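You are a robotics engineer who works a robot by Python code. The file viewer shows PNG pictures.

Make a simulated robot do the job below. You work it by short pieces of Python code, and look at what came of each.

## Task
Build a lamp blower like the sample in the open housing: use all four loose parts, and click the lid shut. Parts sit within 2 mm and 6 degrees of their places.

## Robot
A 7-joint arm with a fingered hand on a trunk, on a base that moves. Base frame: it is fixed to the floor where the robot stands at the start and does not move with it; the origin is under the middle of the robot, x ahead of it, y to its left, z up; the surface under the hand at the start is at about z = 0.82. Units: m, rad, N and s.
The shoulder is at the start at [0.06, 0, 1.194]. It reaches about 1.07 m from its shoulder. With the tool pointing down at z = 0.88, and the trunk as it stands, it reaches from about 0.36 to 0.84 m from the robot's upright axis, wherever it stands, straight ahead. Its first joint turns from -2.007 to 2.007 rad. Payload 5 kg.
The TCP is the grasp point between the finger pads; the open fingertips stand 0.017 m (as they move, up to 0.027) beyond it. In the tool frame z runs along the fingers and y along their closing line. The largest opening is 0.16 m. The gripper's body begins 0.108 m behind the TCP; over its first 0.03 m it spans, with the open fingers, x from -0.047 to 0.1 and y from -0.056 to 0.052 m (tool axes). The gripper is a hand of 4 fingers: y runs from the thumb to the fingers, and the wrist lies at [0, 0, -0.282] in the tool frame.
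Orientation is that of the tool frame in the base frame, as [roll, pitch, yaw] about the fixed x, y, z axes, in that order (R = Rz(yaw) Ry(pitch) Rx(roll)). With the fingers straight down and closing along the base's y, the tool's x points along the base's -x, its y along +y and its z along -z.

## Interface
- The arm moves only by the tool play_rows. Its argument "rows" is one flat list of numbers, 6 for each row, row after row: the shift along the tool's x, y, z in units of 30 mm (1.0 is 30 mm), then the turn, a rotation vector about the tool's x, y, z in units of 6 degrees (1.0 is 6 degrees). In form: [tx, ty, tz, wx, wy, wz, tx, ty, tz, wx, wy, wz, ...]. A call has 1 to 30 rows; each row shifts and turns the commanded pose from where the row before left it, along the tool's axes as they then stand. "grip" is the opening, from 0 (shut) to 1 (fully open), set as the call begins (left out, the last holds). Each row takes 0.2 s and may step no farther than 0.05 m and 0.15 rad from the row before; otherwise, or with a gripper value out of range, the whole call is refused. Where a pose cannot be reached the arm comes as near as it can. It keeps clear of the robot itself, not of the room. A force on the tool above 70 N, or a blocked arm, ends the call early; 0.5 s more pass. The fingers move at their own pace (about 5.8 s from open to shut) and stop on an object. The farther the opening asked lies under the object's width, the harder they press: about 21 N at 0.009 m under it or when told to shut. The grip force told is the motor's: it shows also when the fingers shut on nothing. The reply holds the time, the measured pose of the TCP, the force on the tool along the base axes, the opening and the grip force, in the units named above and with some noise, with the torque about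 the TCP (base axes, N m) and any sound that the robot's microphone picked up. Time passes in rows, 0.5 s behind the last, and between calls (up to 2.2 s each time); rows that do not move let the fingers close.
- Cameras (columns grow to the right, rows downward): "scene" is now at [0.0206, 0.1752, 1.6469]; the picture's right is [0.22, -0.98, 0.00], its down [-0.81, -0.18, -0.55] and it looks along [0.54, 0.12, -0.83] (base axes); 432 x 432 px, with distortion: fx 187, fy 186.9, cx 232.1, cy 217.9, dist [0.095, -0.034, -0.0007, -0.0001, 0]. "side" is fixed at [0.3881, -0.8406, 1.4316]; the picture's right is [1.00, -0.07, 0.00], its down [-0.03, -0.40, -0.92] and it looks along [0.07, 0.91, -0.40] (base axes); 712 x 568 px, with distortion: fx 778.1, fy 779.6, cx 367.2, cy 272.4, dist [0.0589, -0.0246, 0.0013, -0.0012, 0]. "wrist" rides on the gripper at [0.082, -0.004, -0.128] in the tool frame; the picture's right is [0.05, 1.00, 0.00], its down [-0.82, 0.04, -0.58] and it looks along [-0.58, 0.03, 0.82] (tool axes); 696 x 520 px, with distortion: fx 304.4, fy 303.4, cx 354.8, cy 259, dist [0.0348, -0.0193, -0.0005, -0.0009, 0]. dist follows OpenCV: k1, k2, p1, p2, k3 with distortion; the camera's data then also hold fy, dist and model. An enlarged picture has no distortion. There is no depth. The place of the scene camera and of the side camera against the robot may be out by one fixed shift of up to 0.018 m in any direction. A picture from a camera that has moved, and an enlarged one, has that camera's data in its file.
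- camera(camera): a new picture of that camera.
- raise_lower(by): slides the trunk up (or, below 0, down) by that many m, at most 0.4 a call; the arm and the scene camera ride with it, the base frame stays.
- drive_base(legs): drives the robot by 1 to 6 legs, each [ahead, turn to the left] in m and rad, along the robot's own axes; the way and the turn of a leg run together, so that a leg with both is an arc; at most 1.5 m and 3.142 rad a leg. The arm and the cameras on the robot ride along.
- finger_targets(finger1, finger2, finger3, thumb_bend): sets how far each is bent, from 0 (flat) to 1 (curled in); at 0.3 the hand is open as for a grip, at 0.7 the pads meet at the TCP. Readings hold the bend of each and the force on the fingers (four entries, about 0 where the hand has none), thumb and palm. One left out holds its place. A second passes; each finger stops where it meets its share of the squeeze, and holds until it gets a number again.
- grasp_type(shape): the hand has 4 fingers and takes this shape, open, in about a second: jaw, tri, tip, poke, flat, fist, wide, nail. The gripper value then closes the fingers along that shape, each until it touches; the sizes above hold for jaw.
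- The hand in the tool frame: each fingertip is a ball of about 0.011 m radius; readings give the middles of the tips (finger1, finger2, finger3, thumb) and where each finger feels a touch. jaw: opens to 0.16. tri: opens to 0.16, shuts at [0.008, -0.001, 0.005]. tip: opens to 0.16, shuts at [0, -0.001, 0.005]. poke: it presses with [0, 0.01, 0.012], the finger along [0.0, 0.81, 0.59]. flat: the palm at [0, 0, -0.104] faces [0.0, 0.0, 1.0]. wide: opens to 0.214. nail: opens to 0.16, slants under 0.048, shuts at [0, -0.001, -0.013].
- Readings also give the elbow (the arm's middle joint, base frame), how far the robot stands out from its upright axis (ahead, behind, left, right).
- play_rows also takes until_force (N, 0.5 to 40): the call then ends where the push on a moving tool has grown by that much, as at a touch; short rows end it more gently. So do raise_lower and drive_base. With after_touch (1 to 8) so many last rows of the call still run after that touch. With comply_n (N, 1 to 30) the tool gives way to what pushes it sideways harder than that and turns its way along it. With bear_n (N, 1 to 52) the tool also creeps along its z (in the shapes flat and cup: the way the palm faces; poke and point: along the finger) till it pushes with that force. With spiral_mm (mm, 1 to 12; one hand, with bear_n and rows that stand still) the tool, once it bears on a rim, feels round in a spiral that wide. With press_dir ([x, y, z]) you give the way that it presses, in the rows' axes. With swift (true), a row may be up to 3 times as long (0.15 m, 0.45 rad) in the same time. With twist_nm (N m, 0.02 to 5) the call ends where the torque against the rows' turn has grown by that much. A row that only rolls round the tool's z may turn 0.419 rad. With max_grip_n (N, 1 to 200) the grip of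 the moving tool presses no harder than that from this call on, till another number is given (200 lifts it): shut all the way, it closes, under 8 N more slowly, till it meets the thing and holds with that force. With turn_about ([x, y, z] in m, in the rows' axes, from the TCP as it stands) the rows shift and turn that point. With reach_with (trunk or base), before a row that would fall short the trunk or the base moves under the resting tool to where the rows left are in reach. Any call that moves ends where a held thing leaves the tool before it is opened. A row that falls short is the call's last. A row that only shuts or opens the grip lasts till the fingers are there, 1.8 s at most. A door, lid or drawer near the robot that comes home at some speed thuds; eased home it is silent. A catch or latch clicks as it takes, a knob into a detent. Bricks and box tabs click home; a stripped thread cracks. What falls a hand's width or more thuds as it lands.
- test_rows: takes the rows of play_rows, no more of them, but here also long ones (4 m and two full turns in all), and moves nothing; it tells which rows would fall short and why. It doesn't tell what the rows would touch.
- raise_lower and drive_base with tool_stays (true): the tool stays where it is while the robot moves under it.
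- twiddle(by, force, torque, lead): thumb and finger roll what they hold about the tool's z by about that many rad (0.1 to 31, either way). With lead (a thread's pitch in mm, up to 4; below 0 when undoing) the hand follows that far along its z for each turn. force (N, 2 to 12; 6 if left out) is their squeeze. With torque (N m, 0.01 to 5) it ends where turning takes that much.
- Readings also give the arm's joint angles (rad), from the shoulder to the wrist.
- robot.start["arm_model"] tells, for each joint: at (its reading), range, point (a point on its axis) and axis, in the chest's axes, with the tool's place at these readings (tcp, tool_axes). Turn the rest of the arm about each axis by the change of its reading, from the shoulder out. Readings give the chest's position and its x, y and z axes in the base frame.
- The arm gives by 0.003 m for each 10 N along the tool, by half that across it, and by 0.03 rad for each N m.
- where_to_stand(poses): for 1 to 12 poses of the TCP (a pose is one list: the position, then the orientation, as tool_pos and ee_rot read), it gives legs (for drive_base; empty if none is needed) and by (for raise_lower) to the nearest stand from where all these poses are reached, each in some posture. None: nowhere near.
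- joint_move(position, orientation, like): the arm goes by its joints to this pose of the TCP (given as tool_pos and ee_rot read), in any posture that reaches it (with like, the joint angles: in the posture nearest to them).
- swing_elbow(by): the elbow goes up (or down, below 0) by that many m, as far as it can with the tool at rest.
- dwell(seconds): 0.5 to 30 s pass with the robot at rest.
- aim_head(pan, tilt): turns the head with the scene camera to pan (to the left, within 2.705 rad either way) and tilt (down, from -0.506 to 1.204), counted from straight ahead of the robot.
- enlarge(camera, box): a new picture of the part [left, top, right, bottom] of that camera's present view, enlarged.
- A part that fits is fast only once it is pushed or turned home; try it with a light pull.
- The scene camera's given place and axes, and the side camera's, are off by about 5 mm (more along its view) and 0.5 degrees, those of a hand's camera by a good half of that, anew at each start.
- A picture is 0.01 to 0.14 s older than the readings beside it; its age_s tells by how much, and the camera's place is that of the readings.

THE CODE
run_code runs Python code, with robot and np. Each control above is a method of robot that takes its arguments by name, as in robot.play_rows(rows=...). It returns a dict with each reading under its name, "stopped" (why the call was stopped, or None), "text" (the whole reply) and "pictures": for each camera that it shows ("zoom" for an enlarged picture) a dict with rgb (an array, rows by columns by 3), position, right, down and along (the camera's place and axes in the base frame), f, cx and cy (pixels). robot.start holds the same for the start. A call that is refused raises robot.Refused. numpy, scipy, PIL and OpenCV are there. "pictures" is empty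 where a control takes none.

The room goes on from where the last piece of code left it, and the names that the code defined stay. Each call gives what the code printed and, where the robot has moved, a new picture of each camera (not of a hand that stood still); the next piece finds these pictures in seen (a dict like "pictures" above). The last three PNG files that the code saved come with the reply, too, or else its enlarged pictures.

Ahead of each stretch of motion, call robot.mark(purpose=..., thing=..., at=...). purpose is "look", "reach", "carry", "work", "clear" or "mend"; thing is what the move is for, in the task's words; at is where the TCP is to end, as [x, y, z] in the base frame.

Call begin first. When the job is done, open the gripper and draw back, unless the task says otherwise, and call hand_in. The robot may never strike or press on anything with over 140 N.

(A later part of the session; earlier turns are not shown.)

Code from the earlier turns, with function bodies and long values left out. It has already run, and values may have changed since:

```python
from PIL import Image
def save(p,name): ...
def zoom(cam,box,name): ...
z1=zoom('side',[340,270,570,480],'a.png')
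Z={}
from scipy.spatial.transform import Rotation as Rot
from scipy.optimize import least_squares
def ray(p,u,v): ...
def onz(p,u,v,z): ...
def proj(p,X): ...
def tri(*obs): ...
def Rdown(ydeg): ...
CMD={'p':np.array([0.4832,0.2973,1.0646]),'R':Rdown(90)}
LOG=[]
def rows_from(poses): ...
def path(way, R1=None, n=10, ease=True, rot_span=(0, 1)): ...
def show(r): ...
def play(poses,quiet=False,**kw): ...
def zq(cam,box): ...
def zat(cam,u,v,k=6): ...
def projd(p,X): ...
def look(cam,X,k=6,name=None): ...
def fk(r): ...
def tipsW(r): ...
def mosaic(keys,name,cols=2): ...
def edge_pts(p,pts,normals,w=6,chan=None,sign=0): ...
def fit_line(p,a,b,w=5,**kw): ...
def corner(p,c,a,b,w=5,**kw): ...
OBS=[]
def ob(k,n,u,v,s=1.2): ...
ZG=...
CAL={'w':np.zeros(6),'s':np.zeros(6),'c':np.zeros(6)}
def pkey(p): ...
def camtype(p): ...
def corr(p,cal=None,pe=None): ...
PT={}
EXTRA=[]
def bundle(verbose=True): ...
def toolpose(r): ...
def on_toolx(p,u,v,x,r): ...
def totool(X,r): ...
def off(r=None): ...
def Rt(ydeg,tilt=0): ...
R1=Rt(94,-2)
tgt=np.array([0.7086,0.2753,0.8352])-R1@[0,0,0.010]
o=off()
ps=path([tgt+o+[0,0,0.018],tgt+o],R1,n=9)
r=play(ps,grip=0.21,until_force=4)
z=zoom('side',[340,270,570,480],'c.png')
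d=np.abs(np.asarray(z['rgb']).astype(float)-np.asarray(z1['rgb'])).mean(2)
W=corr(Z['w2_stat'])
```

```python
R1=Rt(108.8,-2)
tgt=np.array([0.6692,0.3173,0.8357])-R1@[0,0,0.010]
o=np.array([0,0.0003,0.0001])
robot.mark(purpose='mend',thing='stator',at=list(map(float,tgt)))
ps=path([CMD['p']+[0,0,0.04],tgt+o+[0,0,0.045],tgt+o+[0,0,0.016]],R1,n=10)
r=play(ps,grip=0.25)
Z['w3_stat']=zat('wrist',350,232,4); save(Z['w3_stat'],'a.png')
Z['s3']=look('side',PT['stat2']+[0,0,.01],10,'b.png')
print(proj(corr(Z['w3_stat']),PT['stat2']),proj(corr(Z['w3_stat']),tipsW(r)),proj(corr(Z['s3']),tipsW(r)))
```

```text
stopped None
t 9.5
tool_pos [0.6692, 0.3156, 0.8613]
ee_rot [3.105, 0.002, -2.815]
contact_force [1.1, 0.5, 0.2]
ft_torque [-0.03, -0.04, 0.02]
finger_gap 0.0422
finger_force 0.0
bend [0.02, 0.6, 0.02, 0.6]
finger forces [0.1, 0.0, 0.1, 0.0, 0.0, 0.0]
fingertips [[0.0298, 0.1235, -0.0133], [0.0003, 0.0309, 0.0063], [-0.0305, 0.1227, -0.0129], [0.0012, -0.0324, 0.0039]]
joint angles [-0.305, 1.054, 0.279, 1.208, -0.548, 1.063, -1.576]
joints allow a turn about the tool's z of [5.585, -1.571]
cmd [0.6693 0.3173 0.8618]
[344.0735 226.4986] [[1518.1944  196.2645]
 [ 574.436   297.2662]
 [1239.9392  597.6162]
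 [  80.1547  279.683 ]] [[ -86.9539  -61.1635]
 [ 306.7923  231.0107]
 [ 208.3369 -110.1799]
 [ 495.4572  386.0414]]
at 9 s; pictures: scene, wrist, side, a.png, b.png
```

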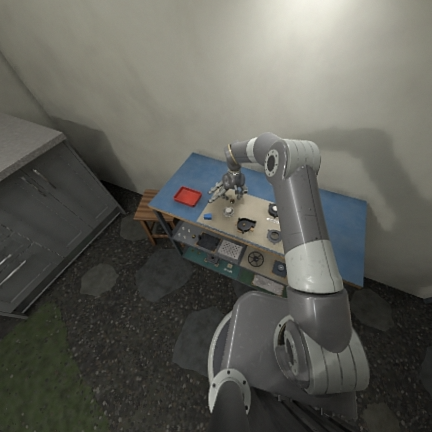

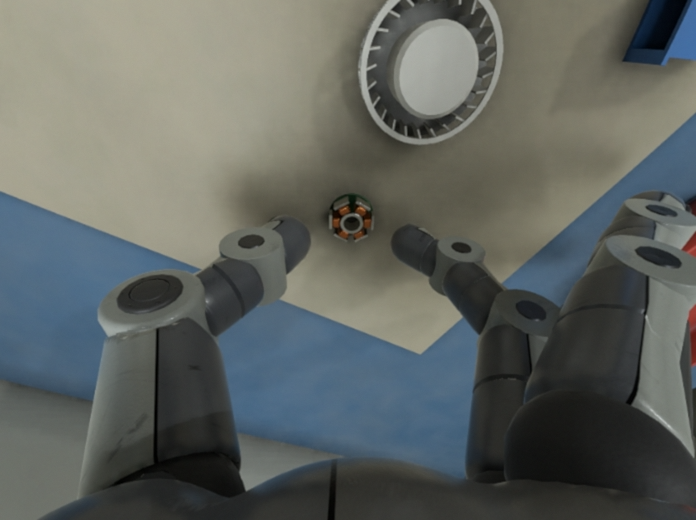

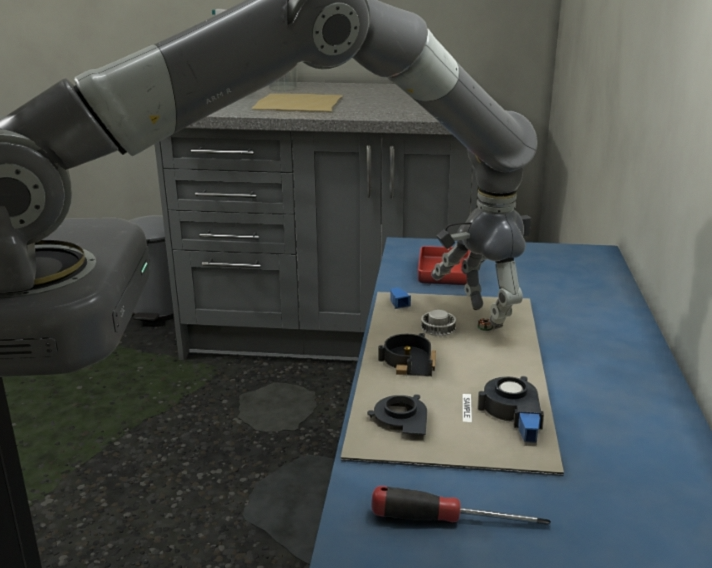

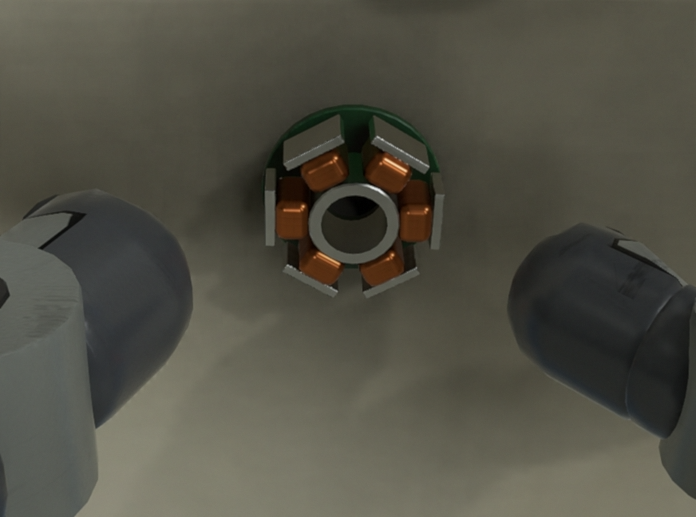

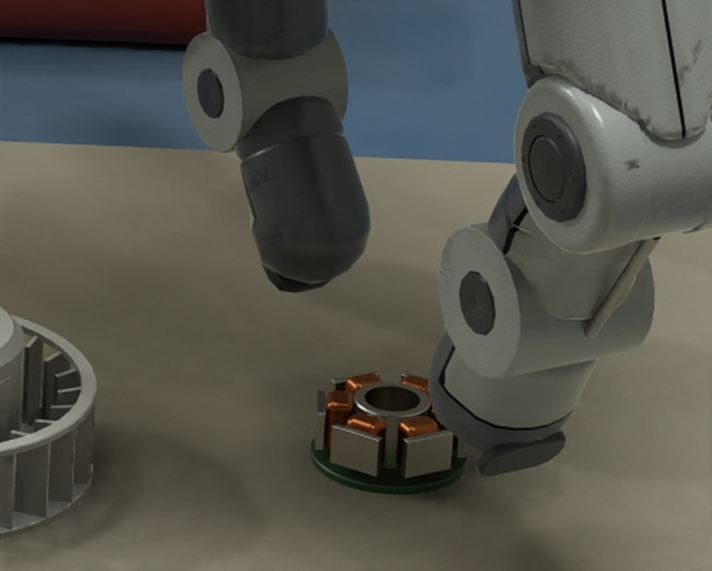

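```python
Z['w3_matC']=zat('wrist',421,354);Z['w3_noz']=zat('wrist',650,45);Z['w3_imp']=zat('wrist',430,70,3)
mosaic(['w3_matC','w3_noz','w3_imp','s_noz'],'a.png')
for k,r,c in [('w_house',robot.start,[0.4832,0.2973,1.0646]),('w1_stat',LOG[0],[0.716,0.273,0.875]),('w2_stat',LOG[1],[0.7092,0.2755,0.8454]),('w3_stat',LOG[2],CMD['p'])]:
    t,R=toolpose(r)
    print(k,totool(Z[k]['position'],r),'meas-cmd',(t-c)*1000,'cam-cmd',(Z[k]['position']-R@[.082,-.004,-.128]-c)*1000,'fk-cmd',(fk(r)[0]-c)*1000, R.T@Z[k]['along'],R.T@Z[k]['right'])
```

```text
w_house [  82.3985   -2.4729 -128.2015] meas-cmd [ 0.5 -0.6  0. ] cam-cmd [0.1024 0.9273 0.2024] fk-cmd [-0.9135  0.2426 -0.0522] [-0.5769  0.03    0.8162] [ 0.0516  0.9987 -0.0002]
w1_stat [  80.7425   -3.3547 -128.5111] meas-cmd [-0.6 -0.5 -0.2] cam-cmd [0.6093 0.2338 0.3081] fk-cmd [-0.9448 -1.3742 -0.6544] [-0.5772  0.0288  0.8161] [0.0513 0.9986 0.0011]
w2_stat [  81.5981   -2.9204 -129.7023] meas-cmd [ 0.6 -0.2 -0.1] cam-cmd [0.9245 0.8504 1.6368] fk-cmd [-1.0507 -0.0801 -0.5345] [-0.575   0.0288  0.8176] [0.051  0.9987 0.0007]
w3_stat [  80.5685   -1.362  -129.2978] meas-cmd [-0.1125 -1.6696 -0.4939] cam-cmd [0.4102 1.2407 0.9024] fk-cmd [-0.5186 -1.3823  0.0068] [-0.574   0.0305  0.8182] [0.0544 0.9985 0.0009]
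at 9 s; pictures: a.png
```

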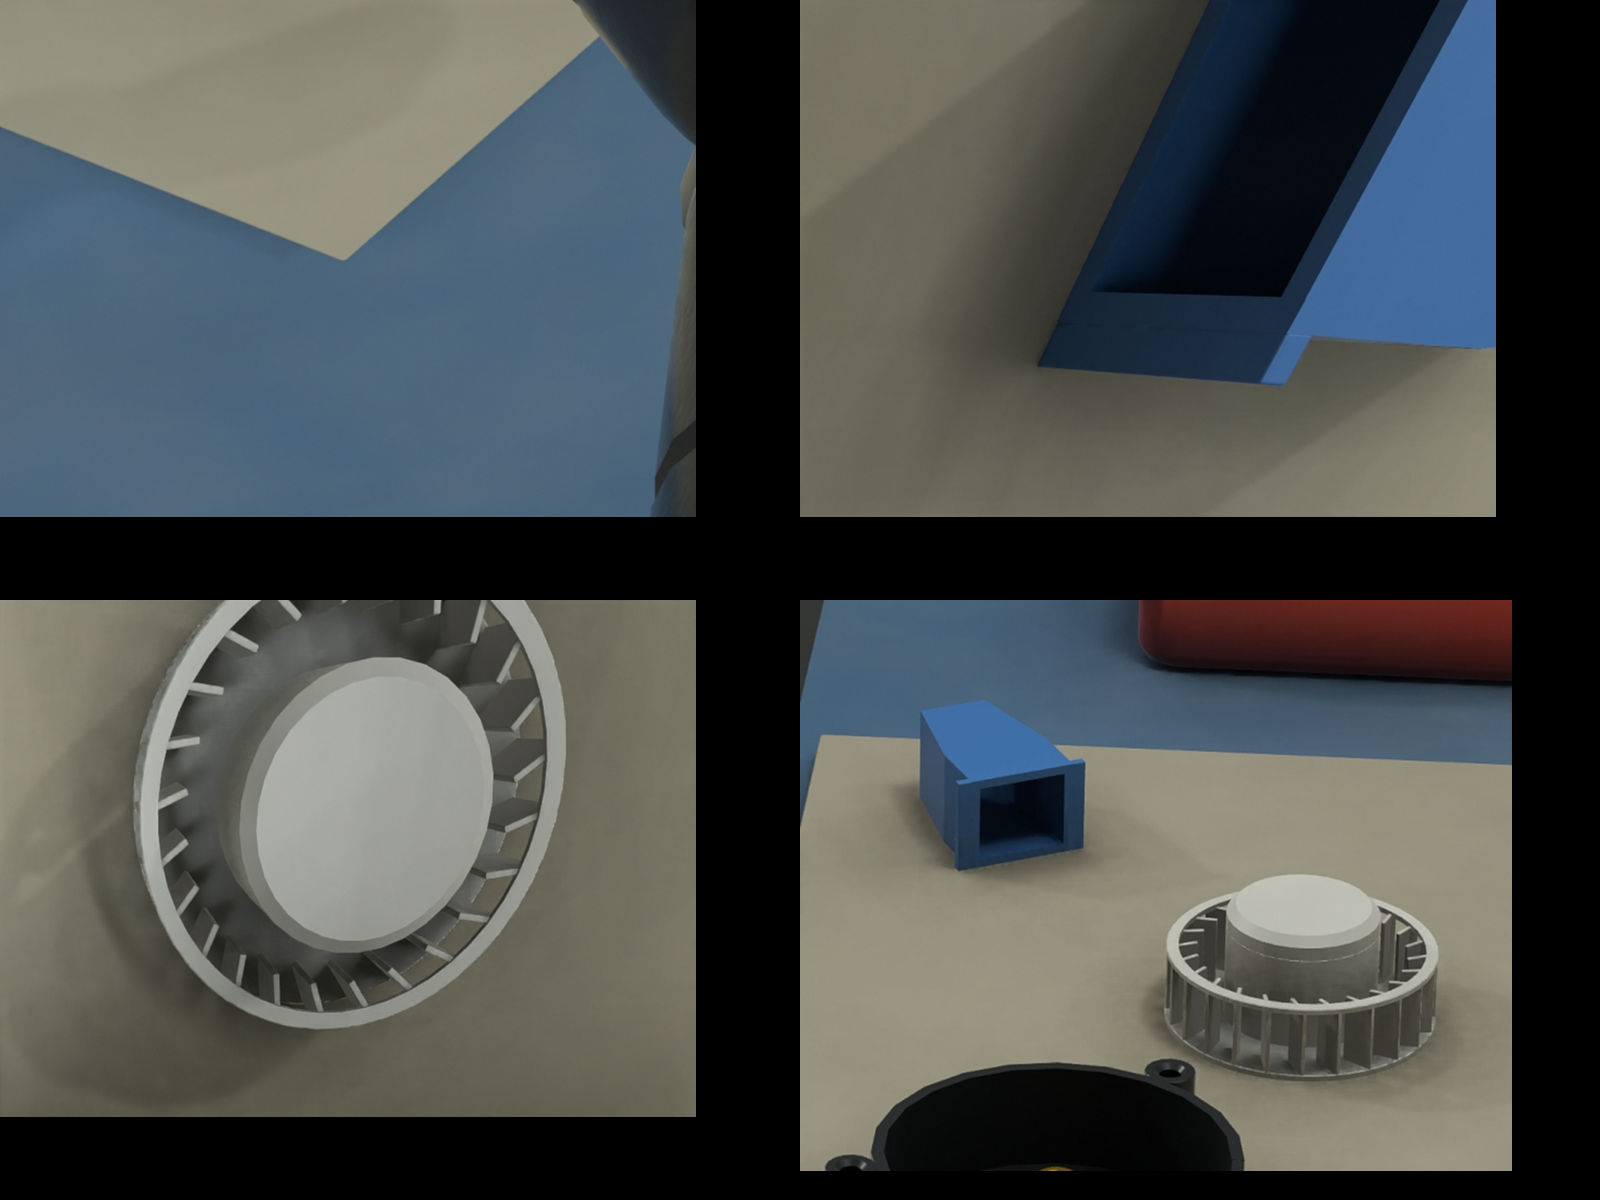

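```python
POSE={}   # pkey -> dict(read, cmd, cam)
MR0=np.stack([[0.052,0.9986,0.0006],[0,0,0],[-0.576,0.0295,0.817]],1); MR0[:,1]=np.cross(MR0[:,2],MR0[:,0]); U,_,Vt=np.linalg.svd(MR0); MR0=U@Vt
MT0=np.array([0.0815,-0.003,-0.1285])
def orth(R): U,_,Vt=np.linalg.svd(R); return U@Vt
def reg(name,p,r,cp=None,cR=None):
    cp=CMD['p'].copy() if cp is None else np.array(cp); cR=CMD['R'].copy() if cR is None else cR
    Rc=orth(np.stack([p['right'],p['down'],p['along']],1))@MR0.T
    POSE[name]=dict(key=pkey(p),read=toolpose(r),cmd=(cp,cR),cam=(p['position']-Rc@MT0,Rc),d=np.zeros(6),r=r,usecmd=True)
reg('0',Z['w_house'],robot.start,[0.4832,0.2973,1.0646],Rdown(90))
reg('1',Z['w1_stat'],LOG[0],[0.716,0.273,0.875],Rdown(94))
reg('2',Z['w2_stat'],LOG[1],[0.7092,0.2755,0.8454],Rt(94,-2))
reg('3',Z['w3_stat'],LOG[2])
def tpose(name,d=None):
    P=POSE[name]; d=P['d'] if d is None else d
    return P['read'][0]+d[:3],Rot.from_rotvec(d[3:]).as_matrix()@P['read'][1]
def pname(p):
    for n,P in POSE.items():
        if P['key']==pkey(p): return n
def corr(p,cal=None,ds=None):
    cal=CAL if cal is None else cal; ct=camtype(p); e=cal[ct]
    if ct=='w' and pname(p) is not None:
        n=pname(p); t,R=tpose(n,None if ds is None else ds.get(n)); o=t+R@MT0; R=R@MR0
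    else: o=p['position']; R=orth(np.stack([p['right'],p['down'],p['along']],1))
    o=o+R@e[:3]; R=R@Rot.from_rotvec(e[3:]).as_matrix()
    q=dict(p); q.update(position=o,right=R[:,0],down=R[:,1],along=R[:,2]); return q
TIP={'f1':0,'f2':1,'f3':2,'th':3}
def istip(n): return n[:2] in TIP and n[2]=='_'
def bundle(verbose=()):
    names=sorted({o[1] for o in OBS if not istip(o[1])}); poses=list(POSE)
    for n in names:
        if n not in PT: PT[n]=tri(*[(corr(Z[o[0]]),o[2],o[3]) for o in OBS if o[1]==n])[0]
    def unpack(x):
        cal={'w':x[:6],'s':x[6:12],'c':x[12:18],'cmd':x[18:24],'cam':x[24:30]}; i=30
        ds={k:x[i+6*j:i+6*j+6] for j,k in enumerate(poses)}; i+=6*len(poses)
        return cal,ds,{n:x[i+3*j:i+3*j+3] for j,n in enumerate(names)}
    keys={o[0] for o in OBS}
    def res(x):
        cal,ds,pt=unpack(x); C={k:corr(Z[k],cal,ds) for k in keys}; out=[]; TP={n:tpose(n,ds[n]) for n in poses}
        for k,n,u,v,s in OBS:
            if istip(n): t,R=TP[n[3:]]; X=t+R@POSE[n[3:]]['r']['fingertips'][TIP[n[:2]]]
            else: X=pt[n]
            out+=list((proj(C[k],X)-[u,v])/s)
        out+=list(cal['w']/[.003,.003,.004,.005,.005,.005])+list(cal['s']/[.012,.012,.014,.009,.009,.009])+list(cal['c']/[.012,.012,.014,.009,.009,.009])+list(cal['cmd']/.001)+list(cal['cam']/.001)
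        for k in poses:
            t,R=TP[k]
            for src,b,sp,sr in [('read',np.zeros(6),.0006,.0015),('cmd',cal['cmd'],.0007,.002),('cam',cal['cam'],.0006,.0015)]:
                if src=='cmd' and not POSE[k]['usecmd']: continue
                q,Q=POSE[k][src]; out+=list((q-t-b[:3])/sp)+list((Rot.from_matrix(Q@R.T).as_rotvec()-b[3:])/sr)
        for g in ZG.values():
            z=np.array([pt[n][2] for n in g if n in pt]); out+=list((z-z.mean())/0.0001)
        for f in EXTRA: out+=list(np.atleast_1d(f(pt)))
        return np.array(out)
    x0=np.concatenate([CAL['w'],CAL['s'],CAL['c'],CAL.get('cmd',np.zeros(6)),CAL.get('cam',np.zeros(6))]+[POSE[k]['d'] for k in poses]+[PT[n] for n in names])
    s=least_squares(res,x0,x_scale=0.001,loss='soft_l1',f_scale=2,max_nfev=15)
    cal,ds,pt=unpack(s.x); CAL.update(cal);PT.update(pt)
    for k in poses: POSE[k]['d']=ds[k]
    sd=np.sqrt(np.diag(np.linalg.inv(s.jac.T@s.jac))); c2,_,p2=unpack(sd)
    for k in ['w','s','cmd','cam']: print(k,np.round(CAL[k]*1000,2),'sd',np.round(c2[k]*1000,1))
    rr=s.fun[:2*len(OBS)].reshape(-1,2); print('rms',np.sqrt((rr**2).mean()))
    for o,e in zip(OBS,rr):
        if np.abs(e).max()>1.5: print('  big',o[:2],e*o[4])
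    for n in verbose: print(n,PT[n],np.round(p2[n]*1000,1))
    for k in poses:
        t,R=tpose(k); print('pose',k,t,*[(src,np.round((POSE[k][src][0]-t)*1000,1),np.round(1000*Rot.from_matrix(POSE[k][src][1]@R.T).as_rotvec(),1)) for src in('read','cmd','cam')])
ob('w3_stat','stat2',353.5,223.5);ob('w3_matC','matC',344.5,261.5);ob('w3_noz','nzF2',461,383,2);ob('w3_noz','nzB2',238,366,2);ob('s_noz','nzB2',283,247)
ZG['mat'].append('nzB2')
ob('s3','f2_3',310,222,5);ob('w3_stat','f2_3',594,305,6);ob('w3_stat','th_3',90,292,6)
import time;t0=time.time()
bundle(['stat2','post','boss1','boss2']);print(time.time()-t0)
t,R=tpose('3');print(R.T@(PT['stat2']-t))
```

```text
w [ 0.03 -2.11  0.31 -1.76  3.44  3.49] sd [0.5 0.4 0.6 1.5 1.6 2.3]
s [  0.6  -10.03  -2.04   0.21  -5.68  -0.85] sd [3.  1.3 2.8 1.  2.4 1.3]
cmd [-0.08  0.58 -0.02  0.24  0.37  0.15] sd [0.4 0.4 0.4 0.8 0.8 0.8]
cam [ 0.02  0.34  0.19 -0.23 -0.06 -0.01] sd [0.4 0.4 0.4 0.7 0.7 0.7]
rms 0.4010766323337677
stat2 [0.669  0.3169 0.8373] [0.5 0.5 0.4]
post [0.5249 0.2225 0.844 ] [0.5 0.6 0.4]
boss1 [0.4835 0.2189 0.8501] [0.6 0.7 0.4]
boss2 [0.5516 0.2541 0.8501] [0.5 0.6 0.4]
pose 0 [0.4835 0.2968 1.0645] ('read', array([ 0.2, -0.1,  0.1]), array([-0.4,  0.5, -0.1])) ('cmd', array([-0.3,  0.5,  0.1]), array([-1. ,  0.5,  0.5])) ('cam', array([-0.5,  0.5, -0.1]), array([ 0.5, -0.7, -0.5]))
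pose 1 [0.7158 0.2721 0.8747] ('read', array([-0.4,  0.4,  0.1]), array([-0.4,  0.9,  0.6])) ('cmd', array([0.2, 0.9, 0.3]), array([ 2.2,  0.1, -0.2])) ('cam', array([ 0.6, -0. ,  0.3]), array([-0.7, -0.7, -0.1]))
pose 2 [0.7093 0.2753 0.8457] ('read', array([ 0.5,  0. , -0.4]), array([-0.6, -1.1,  0.4])) ('cmd', array([-0.1,  0.2, -0.3]), array([2.5, 2.1, 0.6])) ('cam', array([ 0.2, -0.1,  0.7]), array([-0.8,  0.1, -0.6]))
pose 3 [0.6695 0.3162 0.862 ] ('read', array([-0.3, -0.6, -0.7]), array([ 0.8, -0.9, -1.2])) ('cmd', array([-0.2,  1. , -0.2]), array([-1.5,  0.4,  0.3])) ('cam', array([-0.2,  1.2, -0. ]), array([-0.4,  1. ,  1.2]))
3.2708237171173096
[ 0.0003 -0.0001  0.0247]
at 9 s; pictures: none, as the robot has not moved
```

```python
tgt=CMD['p']+CMD['R']@[0.0003,0.0004,0]; tgt[2]=0.8458
robot.mark(purpose='reach',thing='stator',at=list(map(float,tgt)))
r=play(path([tgt],n=5),quiet=True,grip=0.21,until_force=5)
def hold(n): return [(CMD['p'].copy(),CMD['R'].copy())]*n
if r['stopped'] is None:
    r=play(hold(5),grip=0.0,max_grip_n=8)
else: show(r)
Z['w4_stat']=zat('wrist',350,240,4); save(Z['w4_stat'],'a.png')
Z['s4']=look('side',PT['stat2']+[0,0,.005],10,'b.png')
```

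```text
stopped None
t 13.1
tool_pos [0.6682, 0.3159, 0.8465]
ee_rot [3.105, 0.002, -2.815]
contact_force [-0.5, 0.3, 1.3]
ft_torque [-0.03, 0.01, -0.05]
finger_gap 0.02
finger_force 5.2
bend [0.15, 0.65, 0.15, 0.65]
finger forces [0.1, 4.7, 0.0, 0.1, 4.7, 0.1]
fingertips [[0.0298, 0.1097, -0.0032], [-0.0005, 0.0197, 0.0056], [-0.0307, 0.1101, -0.0034], [0.0001, -0.0217, 0.0036]]
joint angles [-0.309, 1.079, 0.278, 1.203, -0.548, 1.04, -1.566]
mean force [-0.25, 0.18, 1.32]
touch [None, [0.0001, 0.0135, 0.0101], None, [-0.0012, -0.0122, 0.0093]]
joints allow a turn about the tool's z of [5.585, -1.571]
cmd [0.6689 0.3176 0.8458]
at 13 s; pictures: scene, wrist, side, a.png, b.png
```

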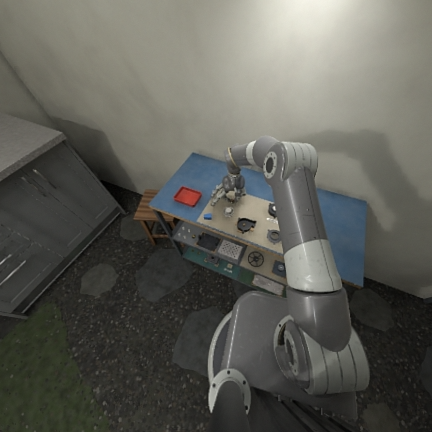

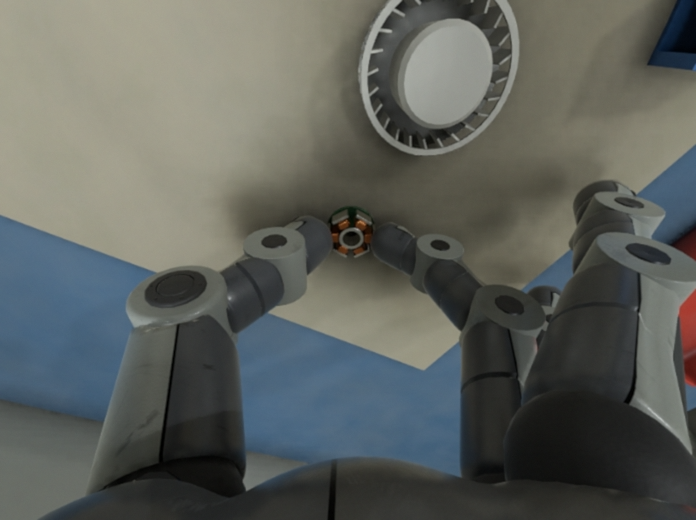

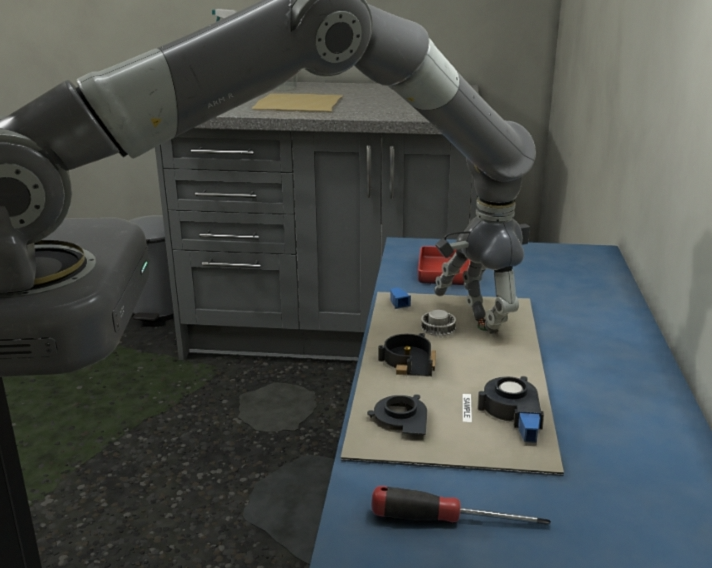

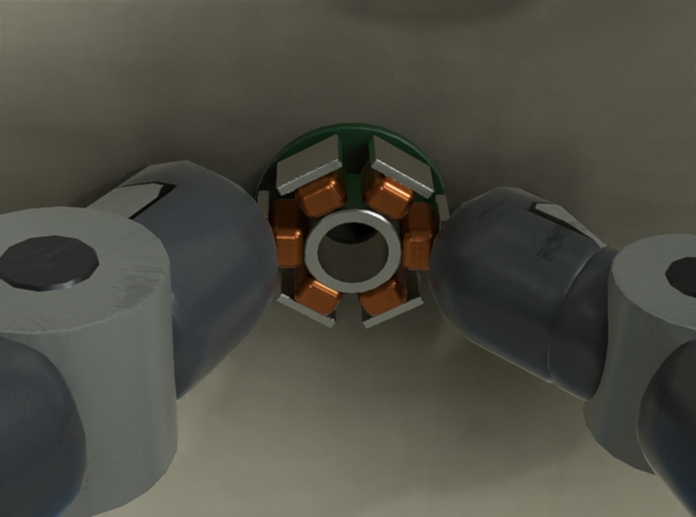

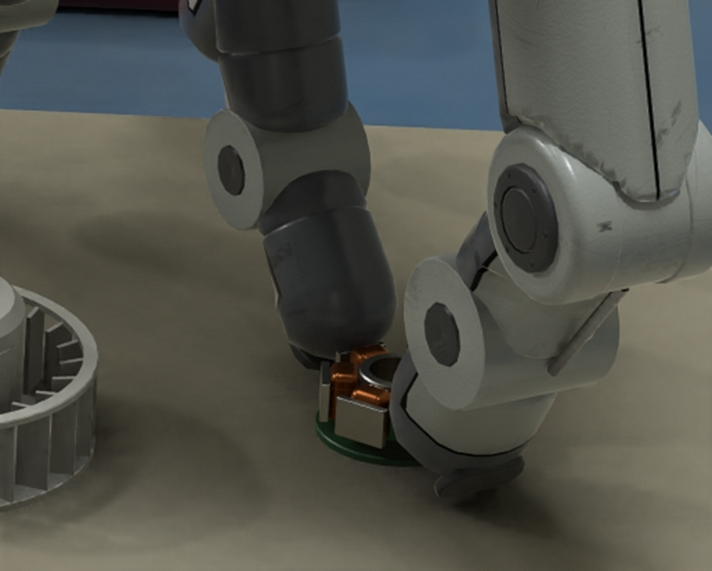

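```python
reg('4',Z['w4_stat'],LOG[-1])
Z['w4_matC']=zat('wrist',424,371);Z['w4_imp']=zat('wrist',440,80,3)
R1=Rt(119,-2)
tgt=PT['post']+[0,0,0.012]-R1@[0,0.0005,0.0203]+CAL['cmd'][:3]
print(tgt)
robot.mark(purpose='carry',thing='stator',at=list(map(float,tgt)))
p0=CMD['p']
ps=path([p0+[0,0,0.05],p0+[0,0,0.10],tgt+[0,0,0.07],tgt+[0,0,0.03],tgt],R1,n=22,rot_span=(0.1,0.85))
print(np.array([q for q,_ in ps]))
r=play(ps)
Z['w5']=zat('wrist',350,232,5); save(Z['w5'],'a.png'); reg('5',Z['w5'],r)
Z['s5']=look('side',PT['post']+[0,0,.012],10,'b.png')
```

```text
[0.5254 0.222  0.8763]
[[0.6689 0.3176 0.8471]
 [0.6689 0.3175 0.8508]
 [0.6688 0.3175 0.857 ]
 [0.6683 0.3171 0.8655]
 [0.6666 0.316  0.8759]
 [0.6629 0.3136 0.8876]
 [0.6561 0.309  0.8992]
 [0.6462 0.3024 0.9092]
 [0.634  0.2943 0.917 ]
 [0.6203 0.2852 0.9224]
 [0.6059 0.2756 0.9257]
 [0.5912 0.2658 0.9269]
 [0.5768 0.2562 0.9263]
 [0.5631 0.2471 0.9237]
 [0.5507 0.2389 0.9193]
 [0.5402 0.2318 0.9129]
 [0.5323 0.2266 0.9047]
 [0.5278 0.2236 0.8957]
 [0.5259 0.2223 0.8875]
 [0.5255 0.2221 0.8813]
 [0.5254 0.222  0.8775]
 [0.5254 0.222  0.8763]]
!! commanded pose to be set anew
stopped stopped in row 5: the held thing left the tool; the commanded pose is now the measured one
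t 14.4
tool_pos [0.6667, 0.3174, 0.871]
ee_rot [3.105, 0.002, -2.815]
contact_force [0.6, 0.2, -0.3]
ft_torque [0.02, 0.02, 0.03]
finger_gap 0.0048
finger_force 0.0
bend [0.06, 0.7, 0.06, 0.68]
finger forces [0.0, 0.1, 0.0, 0.0, 0.1, 0.0]
fingertips [[0.0301, 0.1191, -0.0093], [-0.0007, 0.0114, 0.0062], [-0.0294, 0.1196, -0.0095], [-0.0011, -0.0152, 0.0046]]
joint angles [-0.305, 1.035, 0.281, 1.22, -0.548, 1.07, -1.576]
joints allow a turn about the tool's z of [5.585, -1.571]
stopped in row 5 the held thing left the tool; the commanded pose is now the measured one
cmd [0.6689 0.3176 0.8458]
at 14 s; pictures: scene, wrist, side, a.png, b.png
```

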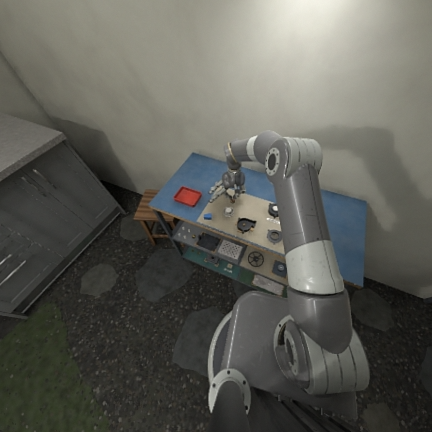

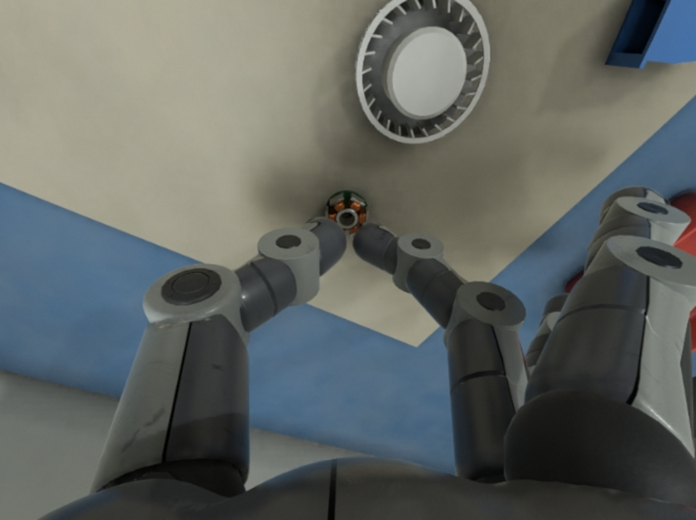

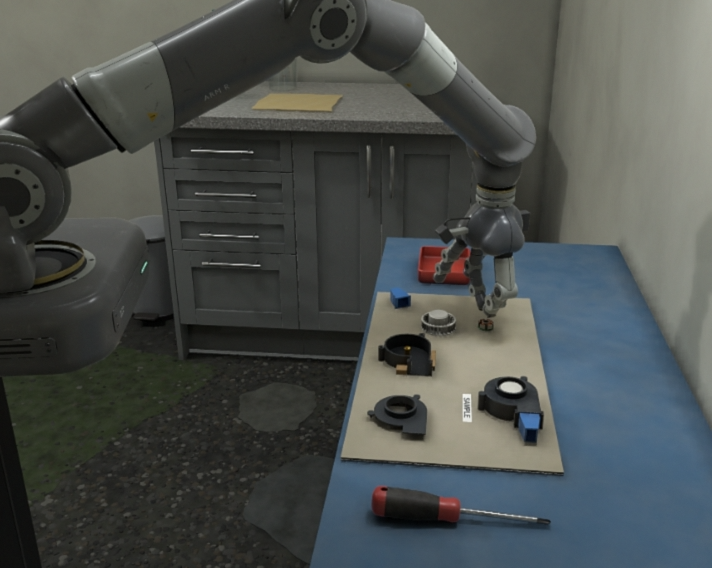

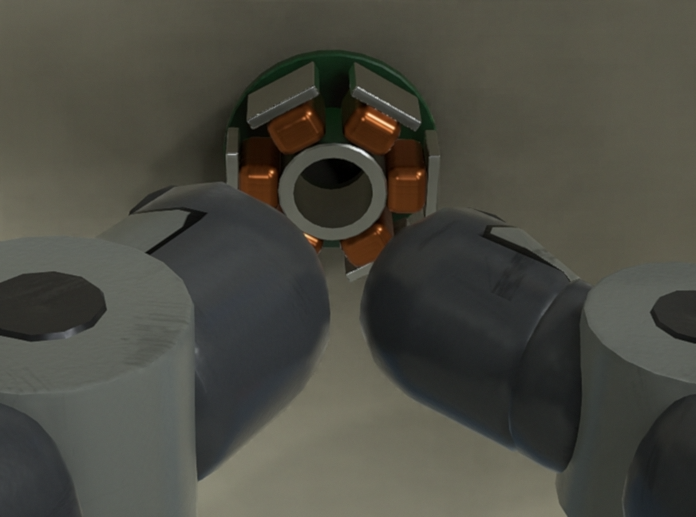

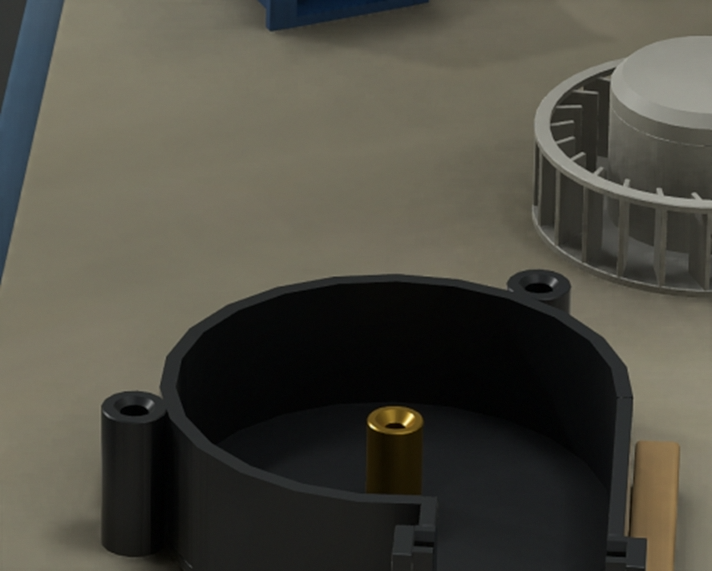

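```python
POSE['5']['usecmd']=False
Z['w5_matC']=zat('wrist',417,347);Z['w5_noz']=zat('wrist',630,45)
Z['s5_stat']=look('side',PT['stat2']+[0,0,.005],10)
mosaic(['w5_matC','w5_noz','s5_stat','w4_matC'],'a.png')
def circ(p,c,rad,w=4,free_r=True,arc=(0,360),n=90,ax=None,its=3,**kw):
    # fit a level circle at height c[2] to image edges
    q=corr(p); c=np.array(c,float); a=np.radians(np.linspace(arc[0],arc[1],n,endpoint=False)); U=np.stack([np.cos(a),np.sin(a),0*a],1)
    for it in range(its):
        P=proj(q,c+rad*U); Tn=proj(q,c+rad*(U+0.01*np.cross([0,0,1],U)))-P; N=np.stack([-Tn[:,1],Tn[:,0]],1); N/=np.linalg.norm(N,axis=1)[:,None]
        N*=np.sign(((P-proj(q,c))*N).sum(1))[:,None]
        E,s=edge_pts(p,P,N,w,**kw); h,wd=np.asarray(p['rgb']).shape[:2]
        ok=(s>0.3*np.median(s))&(E[:,0]>3)&(E[:,0]<wd-3)&(E[:,1]>3)&(E[:,1]<h-3)
        X=np.array([onz(q,u,v,c[2]) for u,v in E[ok]])[:,:2]
        f=least_squares(lambda x:(np.hypot(*(X-x[:2]).T)-(x[2] if free_r else rad))*1000,[c[0],c[1],rad],loss='cauchy',f_scale=0.08)
        c[:2]=f.x[:2]; rad=f.x[2] if free_r else rad
    return c,rad,np.median(np.abs(f.fun)),proj(q,c)
for k,uv in [('w3_stat',(353.5,223.5)),('w4_stat',(353,251)),('w5',(333,192))]:
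    c=onz(corr(Z[k]),*uv,.8373); print(k,circ(Z[k],c,0.0047,sign=1),circ(Z[k],c,0.0064,sign=-1))
```

```text
w3_stat (array([0.6691, 0.3171, 0.8373]), np.float64(0.004688903084078743), np.float64(0.0012160091669454788), array([353.8007, 224.746 ])) (array([0.669 , 0.317 , 0.8373]), np.float64(0.006444406707006165), np.float64(0.03912057842333106), array([353.6626, 223.8084]))
w4_stat (array([0.6684, 0.3163, 0.8373]), np.float64(0.004679794718139591), np.float64(0.00027020765242576766), array([352.6395, 252.6208])) (array([0.6683, 0.3162, 0.8373]), np.float64(0.00643202371619163), np.float64(0.05232336436973486), array([352.6288, 251.6229]))
w5 (array([0.6689, 0.3166, 0.8373]), np.float64(0.004695721327299734), np.float64(0.003609384082822742), array([332.6222, 193.2145])) (array([0.6688, 0.3166, 0.8373]), np.float64(0.006463077433903141), np.float64(0.032242839115820265), array([332.585, 191.911]))
at 14 s; pictures: a.png
```

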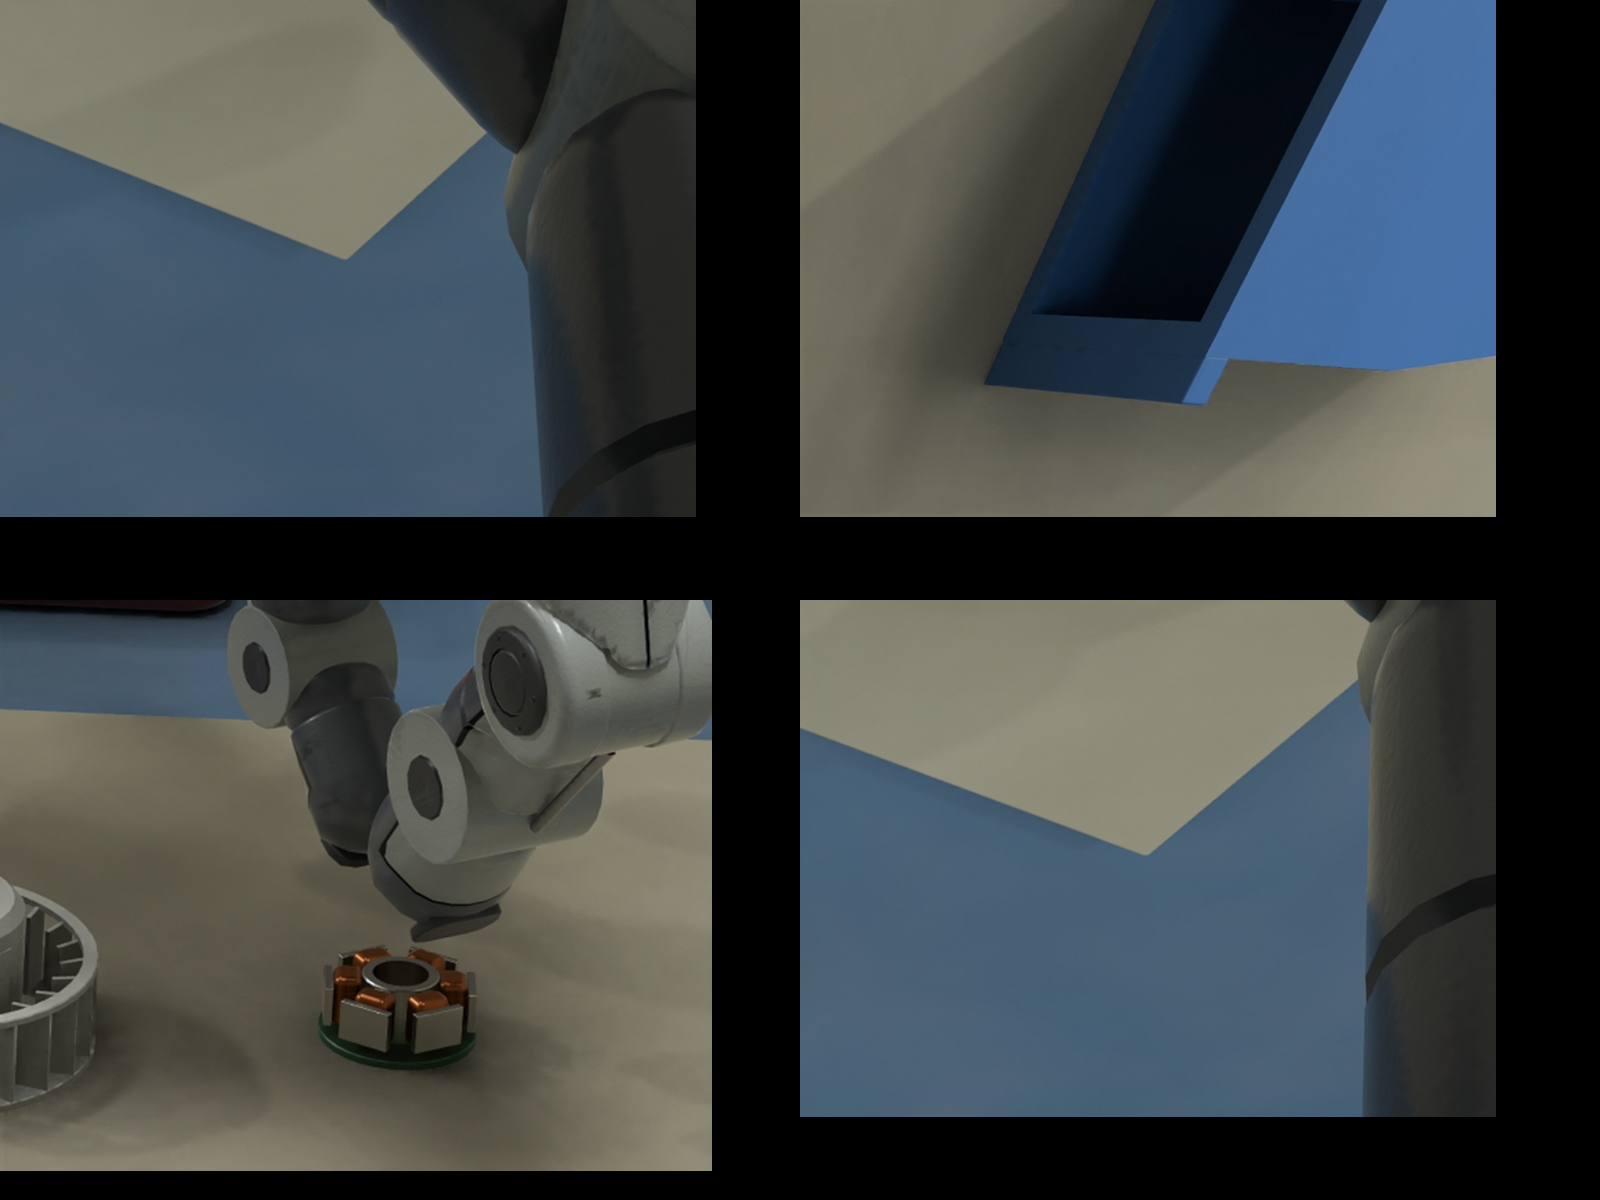

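```python
ob('w5_matC','matC',346.5,260.5);ob('w4_matC','matC',346.5,256);ob('w5_noz','nzF2',383,402,2);ob('w5_noz','nzB2',184,384,2)
ob('w5','stat3',332.6,192.3);ob('s5_stat','stat3',401,373,2);ob('w4_stat','stat3',352.6,252,2);ZG['stat'].append('stat3')
bundle(['stat2','stat3','post'])
def resync(name):
    t,R=tpose(name); CMD['p']=t+CAL['cmd'][:3]; CMD['R']=R
resync('5')
R1=Rt(108.8,0)
tgt=PT['stat3']+CAL['cmd'][:3]; tgt[2]=0.8448
robot.mark(purpose='mend',thing='stator',at=list(map(float,tgt)))
mid=tgt.copy(); mid[2]=0.861
ps=path([mid],R1,n=6,ease=False)+[(np.r_[tgt[:2],z],R1) for z in (0.857,0.852,0.848,0.8458,0.8448)]
r=play(ps,grip=0.22,until_force=5)
Z['w6']=zat('wrist',350,240,4); save(Z['w6'],'a.png')
Z['s6']=look('side',PT['stat2']+[0,0,.005],10,'b.png')
```

```text
w [-0.06 -2.1   0.17 -1.76  3.73  3.12] sd [0.5 0.4 0.6 1.4 1.6 2.2]
s [ 0.7  -9.9  -2.31  0.33 -5.94 -0.81] sd [3.  1.3 2.7 1.  2.3 1.3]
cmd [ 0.12  0.67 -0.18  0.    0.47  0.24] sd [0.4 0.4 0.4 0.8 0.8 0.7]
cam [ 0.17  0.31  0.18 -0.24  0.06  0.14] sd [0.3 0.4 0.3 0.6 0.7 0.7]
rms 0.4731603190044478
  big ('w4_stat', 'stat3') [-5.1415 -0.2854]
stat2 [0.6688 0.317  0.8373] [0.4 0.5 0.4]
stat3 [0.669  0.316  0.8373] [0.4 0.5 0.4]
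post [0.5247 0.2225 0.844 ] [0.5 0.6 0.4]
pose 0 [0.4833 0.2968 1.0645] ('read', array([ 0.4, -0.1,  0.1]), array([-0.5,  0.4,  0.2])) ('cmd', array([-0.1,  0.5,  0.1]), array([-1.1,  0.4,  0.7])) ('cam', array([-0.3,  0.5, -0.1]), array([ 0.4, -0.7, -0.3]))
pose 1 [0.7157 0.2722 0.8747] ('read', array([-0.3,  0.3,  0.1]), array([-0.4,  0.9,  0.7])) ('cmd', array([0.3, 0.8, 0.3]), array([ 2.2,  0.1, -0.1])) ('cam', array([ 0.7, -0.1,  0.3]), array([-0.7, -0.7,  0. ]))
pose 2 [0.7092 0.2753 0.8457] ('read', array([ 0.6, -0. , -0.4]), array([-0.6, -1.1,  0.4])) ('cmd', array([ 0. ,  0.2, -0.3]), array([2.5, 2.2, 0.7])) ('cam', array([ 0.4, -0.1,  0.7]), array([-0.9,  0.1, -0.6]))
pose 3 [0.6693 0.3163 0.8619] ('read', array([-0.1, -0.7, -0.6]), array([ 0.8, -1.1, -1. ])) ('cmd', array([-0. ,  0.9, -0.2]), array([-1.5,  0.3,  0.6])) ('cam', array([-0.1,  1.1,  0. ]), array([-0.4,  0.8,  1.5]))
pose 4 [0.6685 0.3163 0.8468] ('read', array([-0.3, -0.4, -0.3]), array([ 0.6, -0. , -1.3])) ('cmd', array([ 0.4,  1.2, -1. ]), array([-1.7,  1.3,  0.2])) ('cam', array([0.3, 1.2, 0.6]), array([-0.3, -0.1,  0. ]))
pose 5 [0.6671 0.3168 0.8707] ('read', array([-0.4,  0.6,  0.3]), array([-0. , -0.4, -0. ])) ('cmd', array([  1.8,   0.7, -24.9]), array([-2.2,  1. ,  1.5])) ('cam', array([ 0.1, -0.6, -0.2]), array([-0.1,  1.1,  0.5]))
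stopped None
t 16.8
tool_pos [0.669, 0.3173, 0.8461]
ee_rot [3.137, -0.005, -2.812]
contact_force [0.7, 1.2, -0.4]
ft_torque [-0.02, -0.02, 0.02]
finger_gap 0.0354
finger_force 0.0
bend [0.01, 0.61, 0.01, 0.61]
finger forces [0.0, 0.0, 0.0, 0.0, 0.0, 0.0]
fingertips [[0.03, 0.1248, -0.0144], [-0.0002, 0.0278, 0.0064], [-0.0308, 0.1246, -0.0143], [0.0, -0.0297, 0.004]]
joint angles [-0.333, 1.086, 0.257, 1.185, -0.567, 1.063, -1.552]
joints allow a turn about the tool's z of [5.585, -1.571]
cmd [0.6691 0.3167 0.8448]
at 17 s; pictures: scene, wrist, side, a.png, b.png
```

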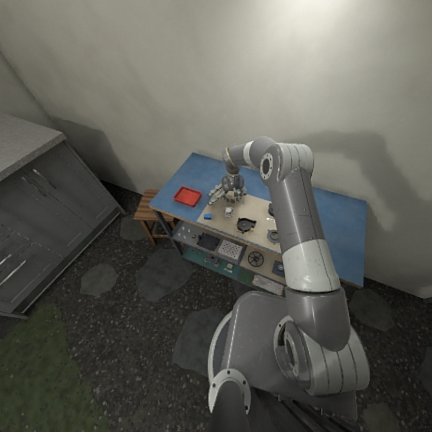

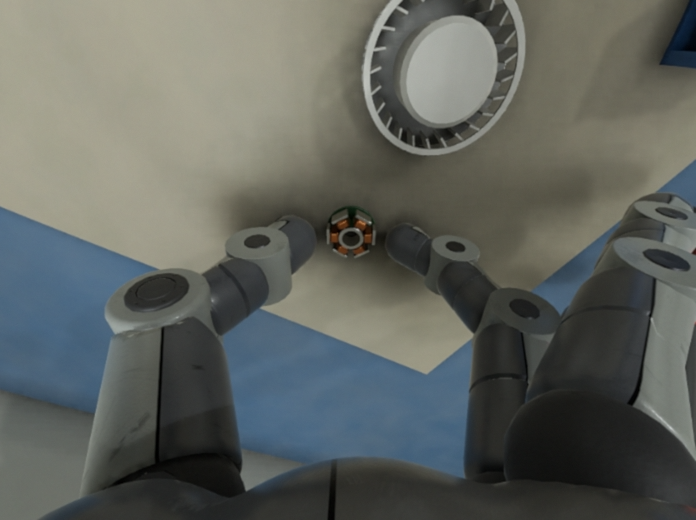

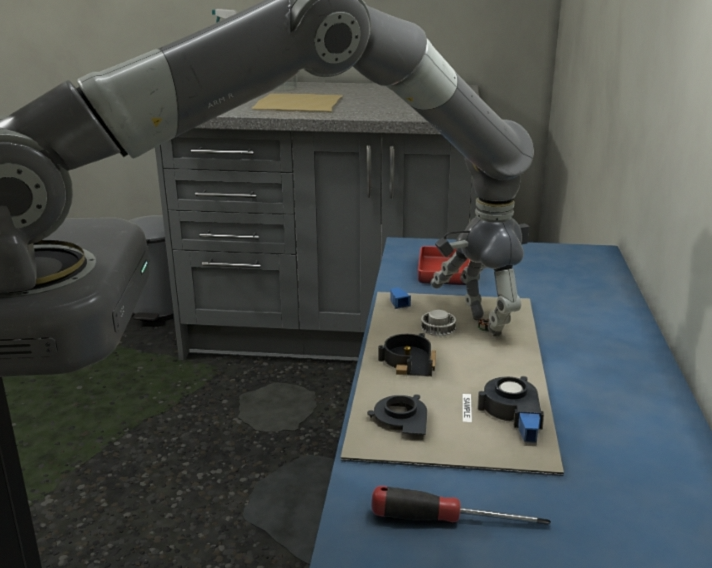

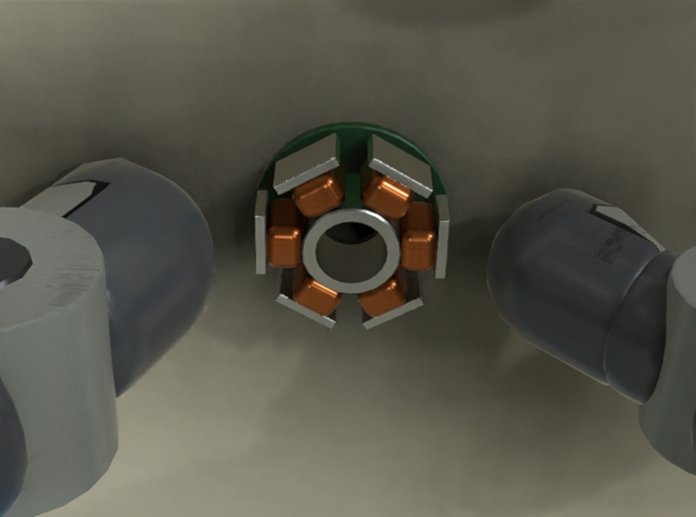

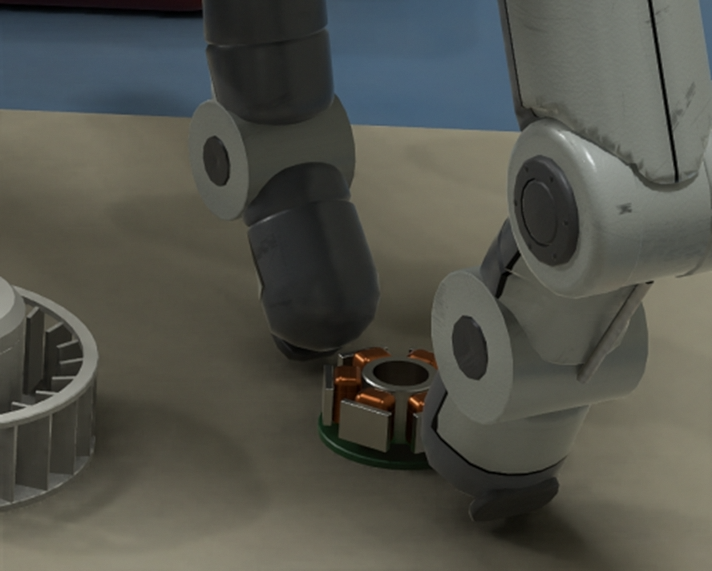

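```python
reg('6',Z['w6'],LOG[-1]);POSE['6']['usecmd']=False
robot.mark(purpose='mend',thing='stator',at=[0.669,0.3165,0.8435])
p0=CMD['p'].copy()
r=play([(p0-[0,0,0.001],CMD['R']),(p0-[0,0,0.0015],CMD['R']),(p0-[0,0,0.0015],CMD['R']),(p0-[0,0,0.0015],CMD['R'])],bear_n=4)
r=play(hold(6),grip=0.0,max_grip_n=5,bear_n=4)
Z['w7']=zat('wrist',350,240,4); save(Z['w7'],'a.png')
Z['s7']=look('side',PT['stat2']+[0,0,.005],10,'b.png')
```

```text
!! commanded pose to be set anew
stopped None
t 17.7
tool_pos [0.6703, 0.3171, 0.8446]
ee_rot [3.14, -0.004, -2.818]
contact_force [-1.3, -1.1, 4.4]
ft_torque [-0.08, 0.01, -0.02]
finger_gap 0.0362
finger_force 0.0
bend [0.01, 0.61, 0.01, 0.61]
finger forces [0.0, 1.9, 0.1, 0.0, 3.0, 0.0]
fingertips [[0.03, 0.1248, -0.0144], [-0.0002, 0.0278, 0.0064], [-0.0308, 0.1246, -0.0143], [0.0, -0.0297, 0.004]]
joint angles [-0.337, 1.089, 0.253, 1.183, -0.571, 1.059, -1.545]
mean force [-1.14, -0.67, 5.53]
touch [None, [-0.0026, 0.0261, 0.0185], None, [-0.0017, -0.0345, 0.0177]]
joints allow a turn about the tool's z of [5.585, -1.571]
cmd [0.6691 0.3167 0.8448]
!! commanded pose to be set anew
stopped None
t 20.2
tool_pos [0.6714, 0.3163, 0.846]
ee_rot [-3.139, -0.001, -2.818]
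contact_force [-0.4, -2.4, 4.0]
ft_torque [-0.14, -0.06, -0.03]
finger_gap 0.0223
finger_force 5.7
bend [0.2, 0.66, 0.2, 0.63]
finger forces [0.1, 3.2, 0.0, 0.0, 7.7, 0.0]
fingertips [[0.0304, 0.103, 0.0008], [0.0005, 0.0178, 0.0063], [-0.0299, 0.1032, 0.0007], [0.0004, -0.0256, 0.0035]]
joint angles [-0.339, 1.087, 0.251, 1.185, -0.572, 1.061, -1.543]
mean force [0.23, -1.96, 3.78]
touch [None, [0.001, 0.0099, 0.0069], None, [-0.0009, -0.0236, 0.0136]]
joints allow a turn about the tool's z of [5.585, -1.571]
cmd [0.6691 0.3167 0.8448]
at 20 s; pictures: scene, wrist, side, a.png, b.png
```

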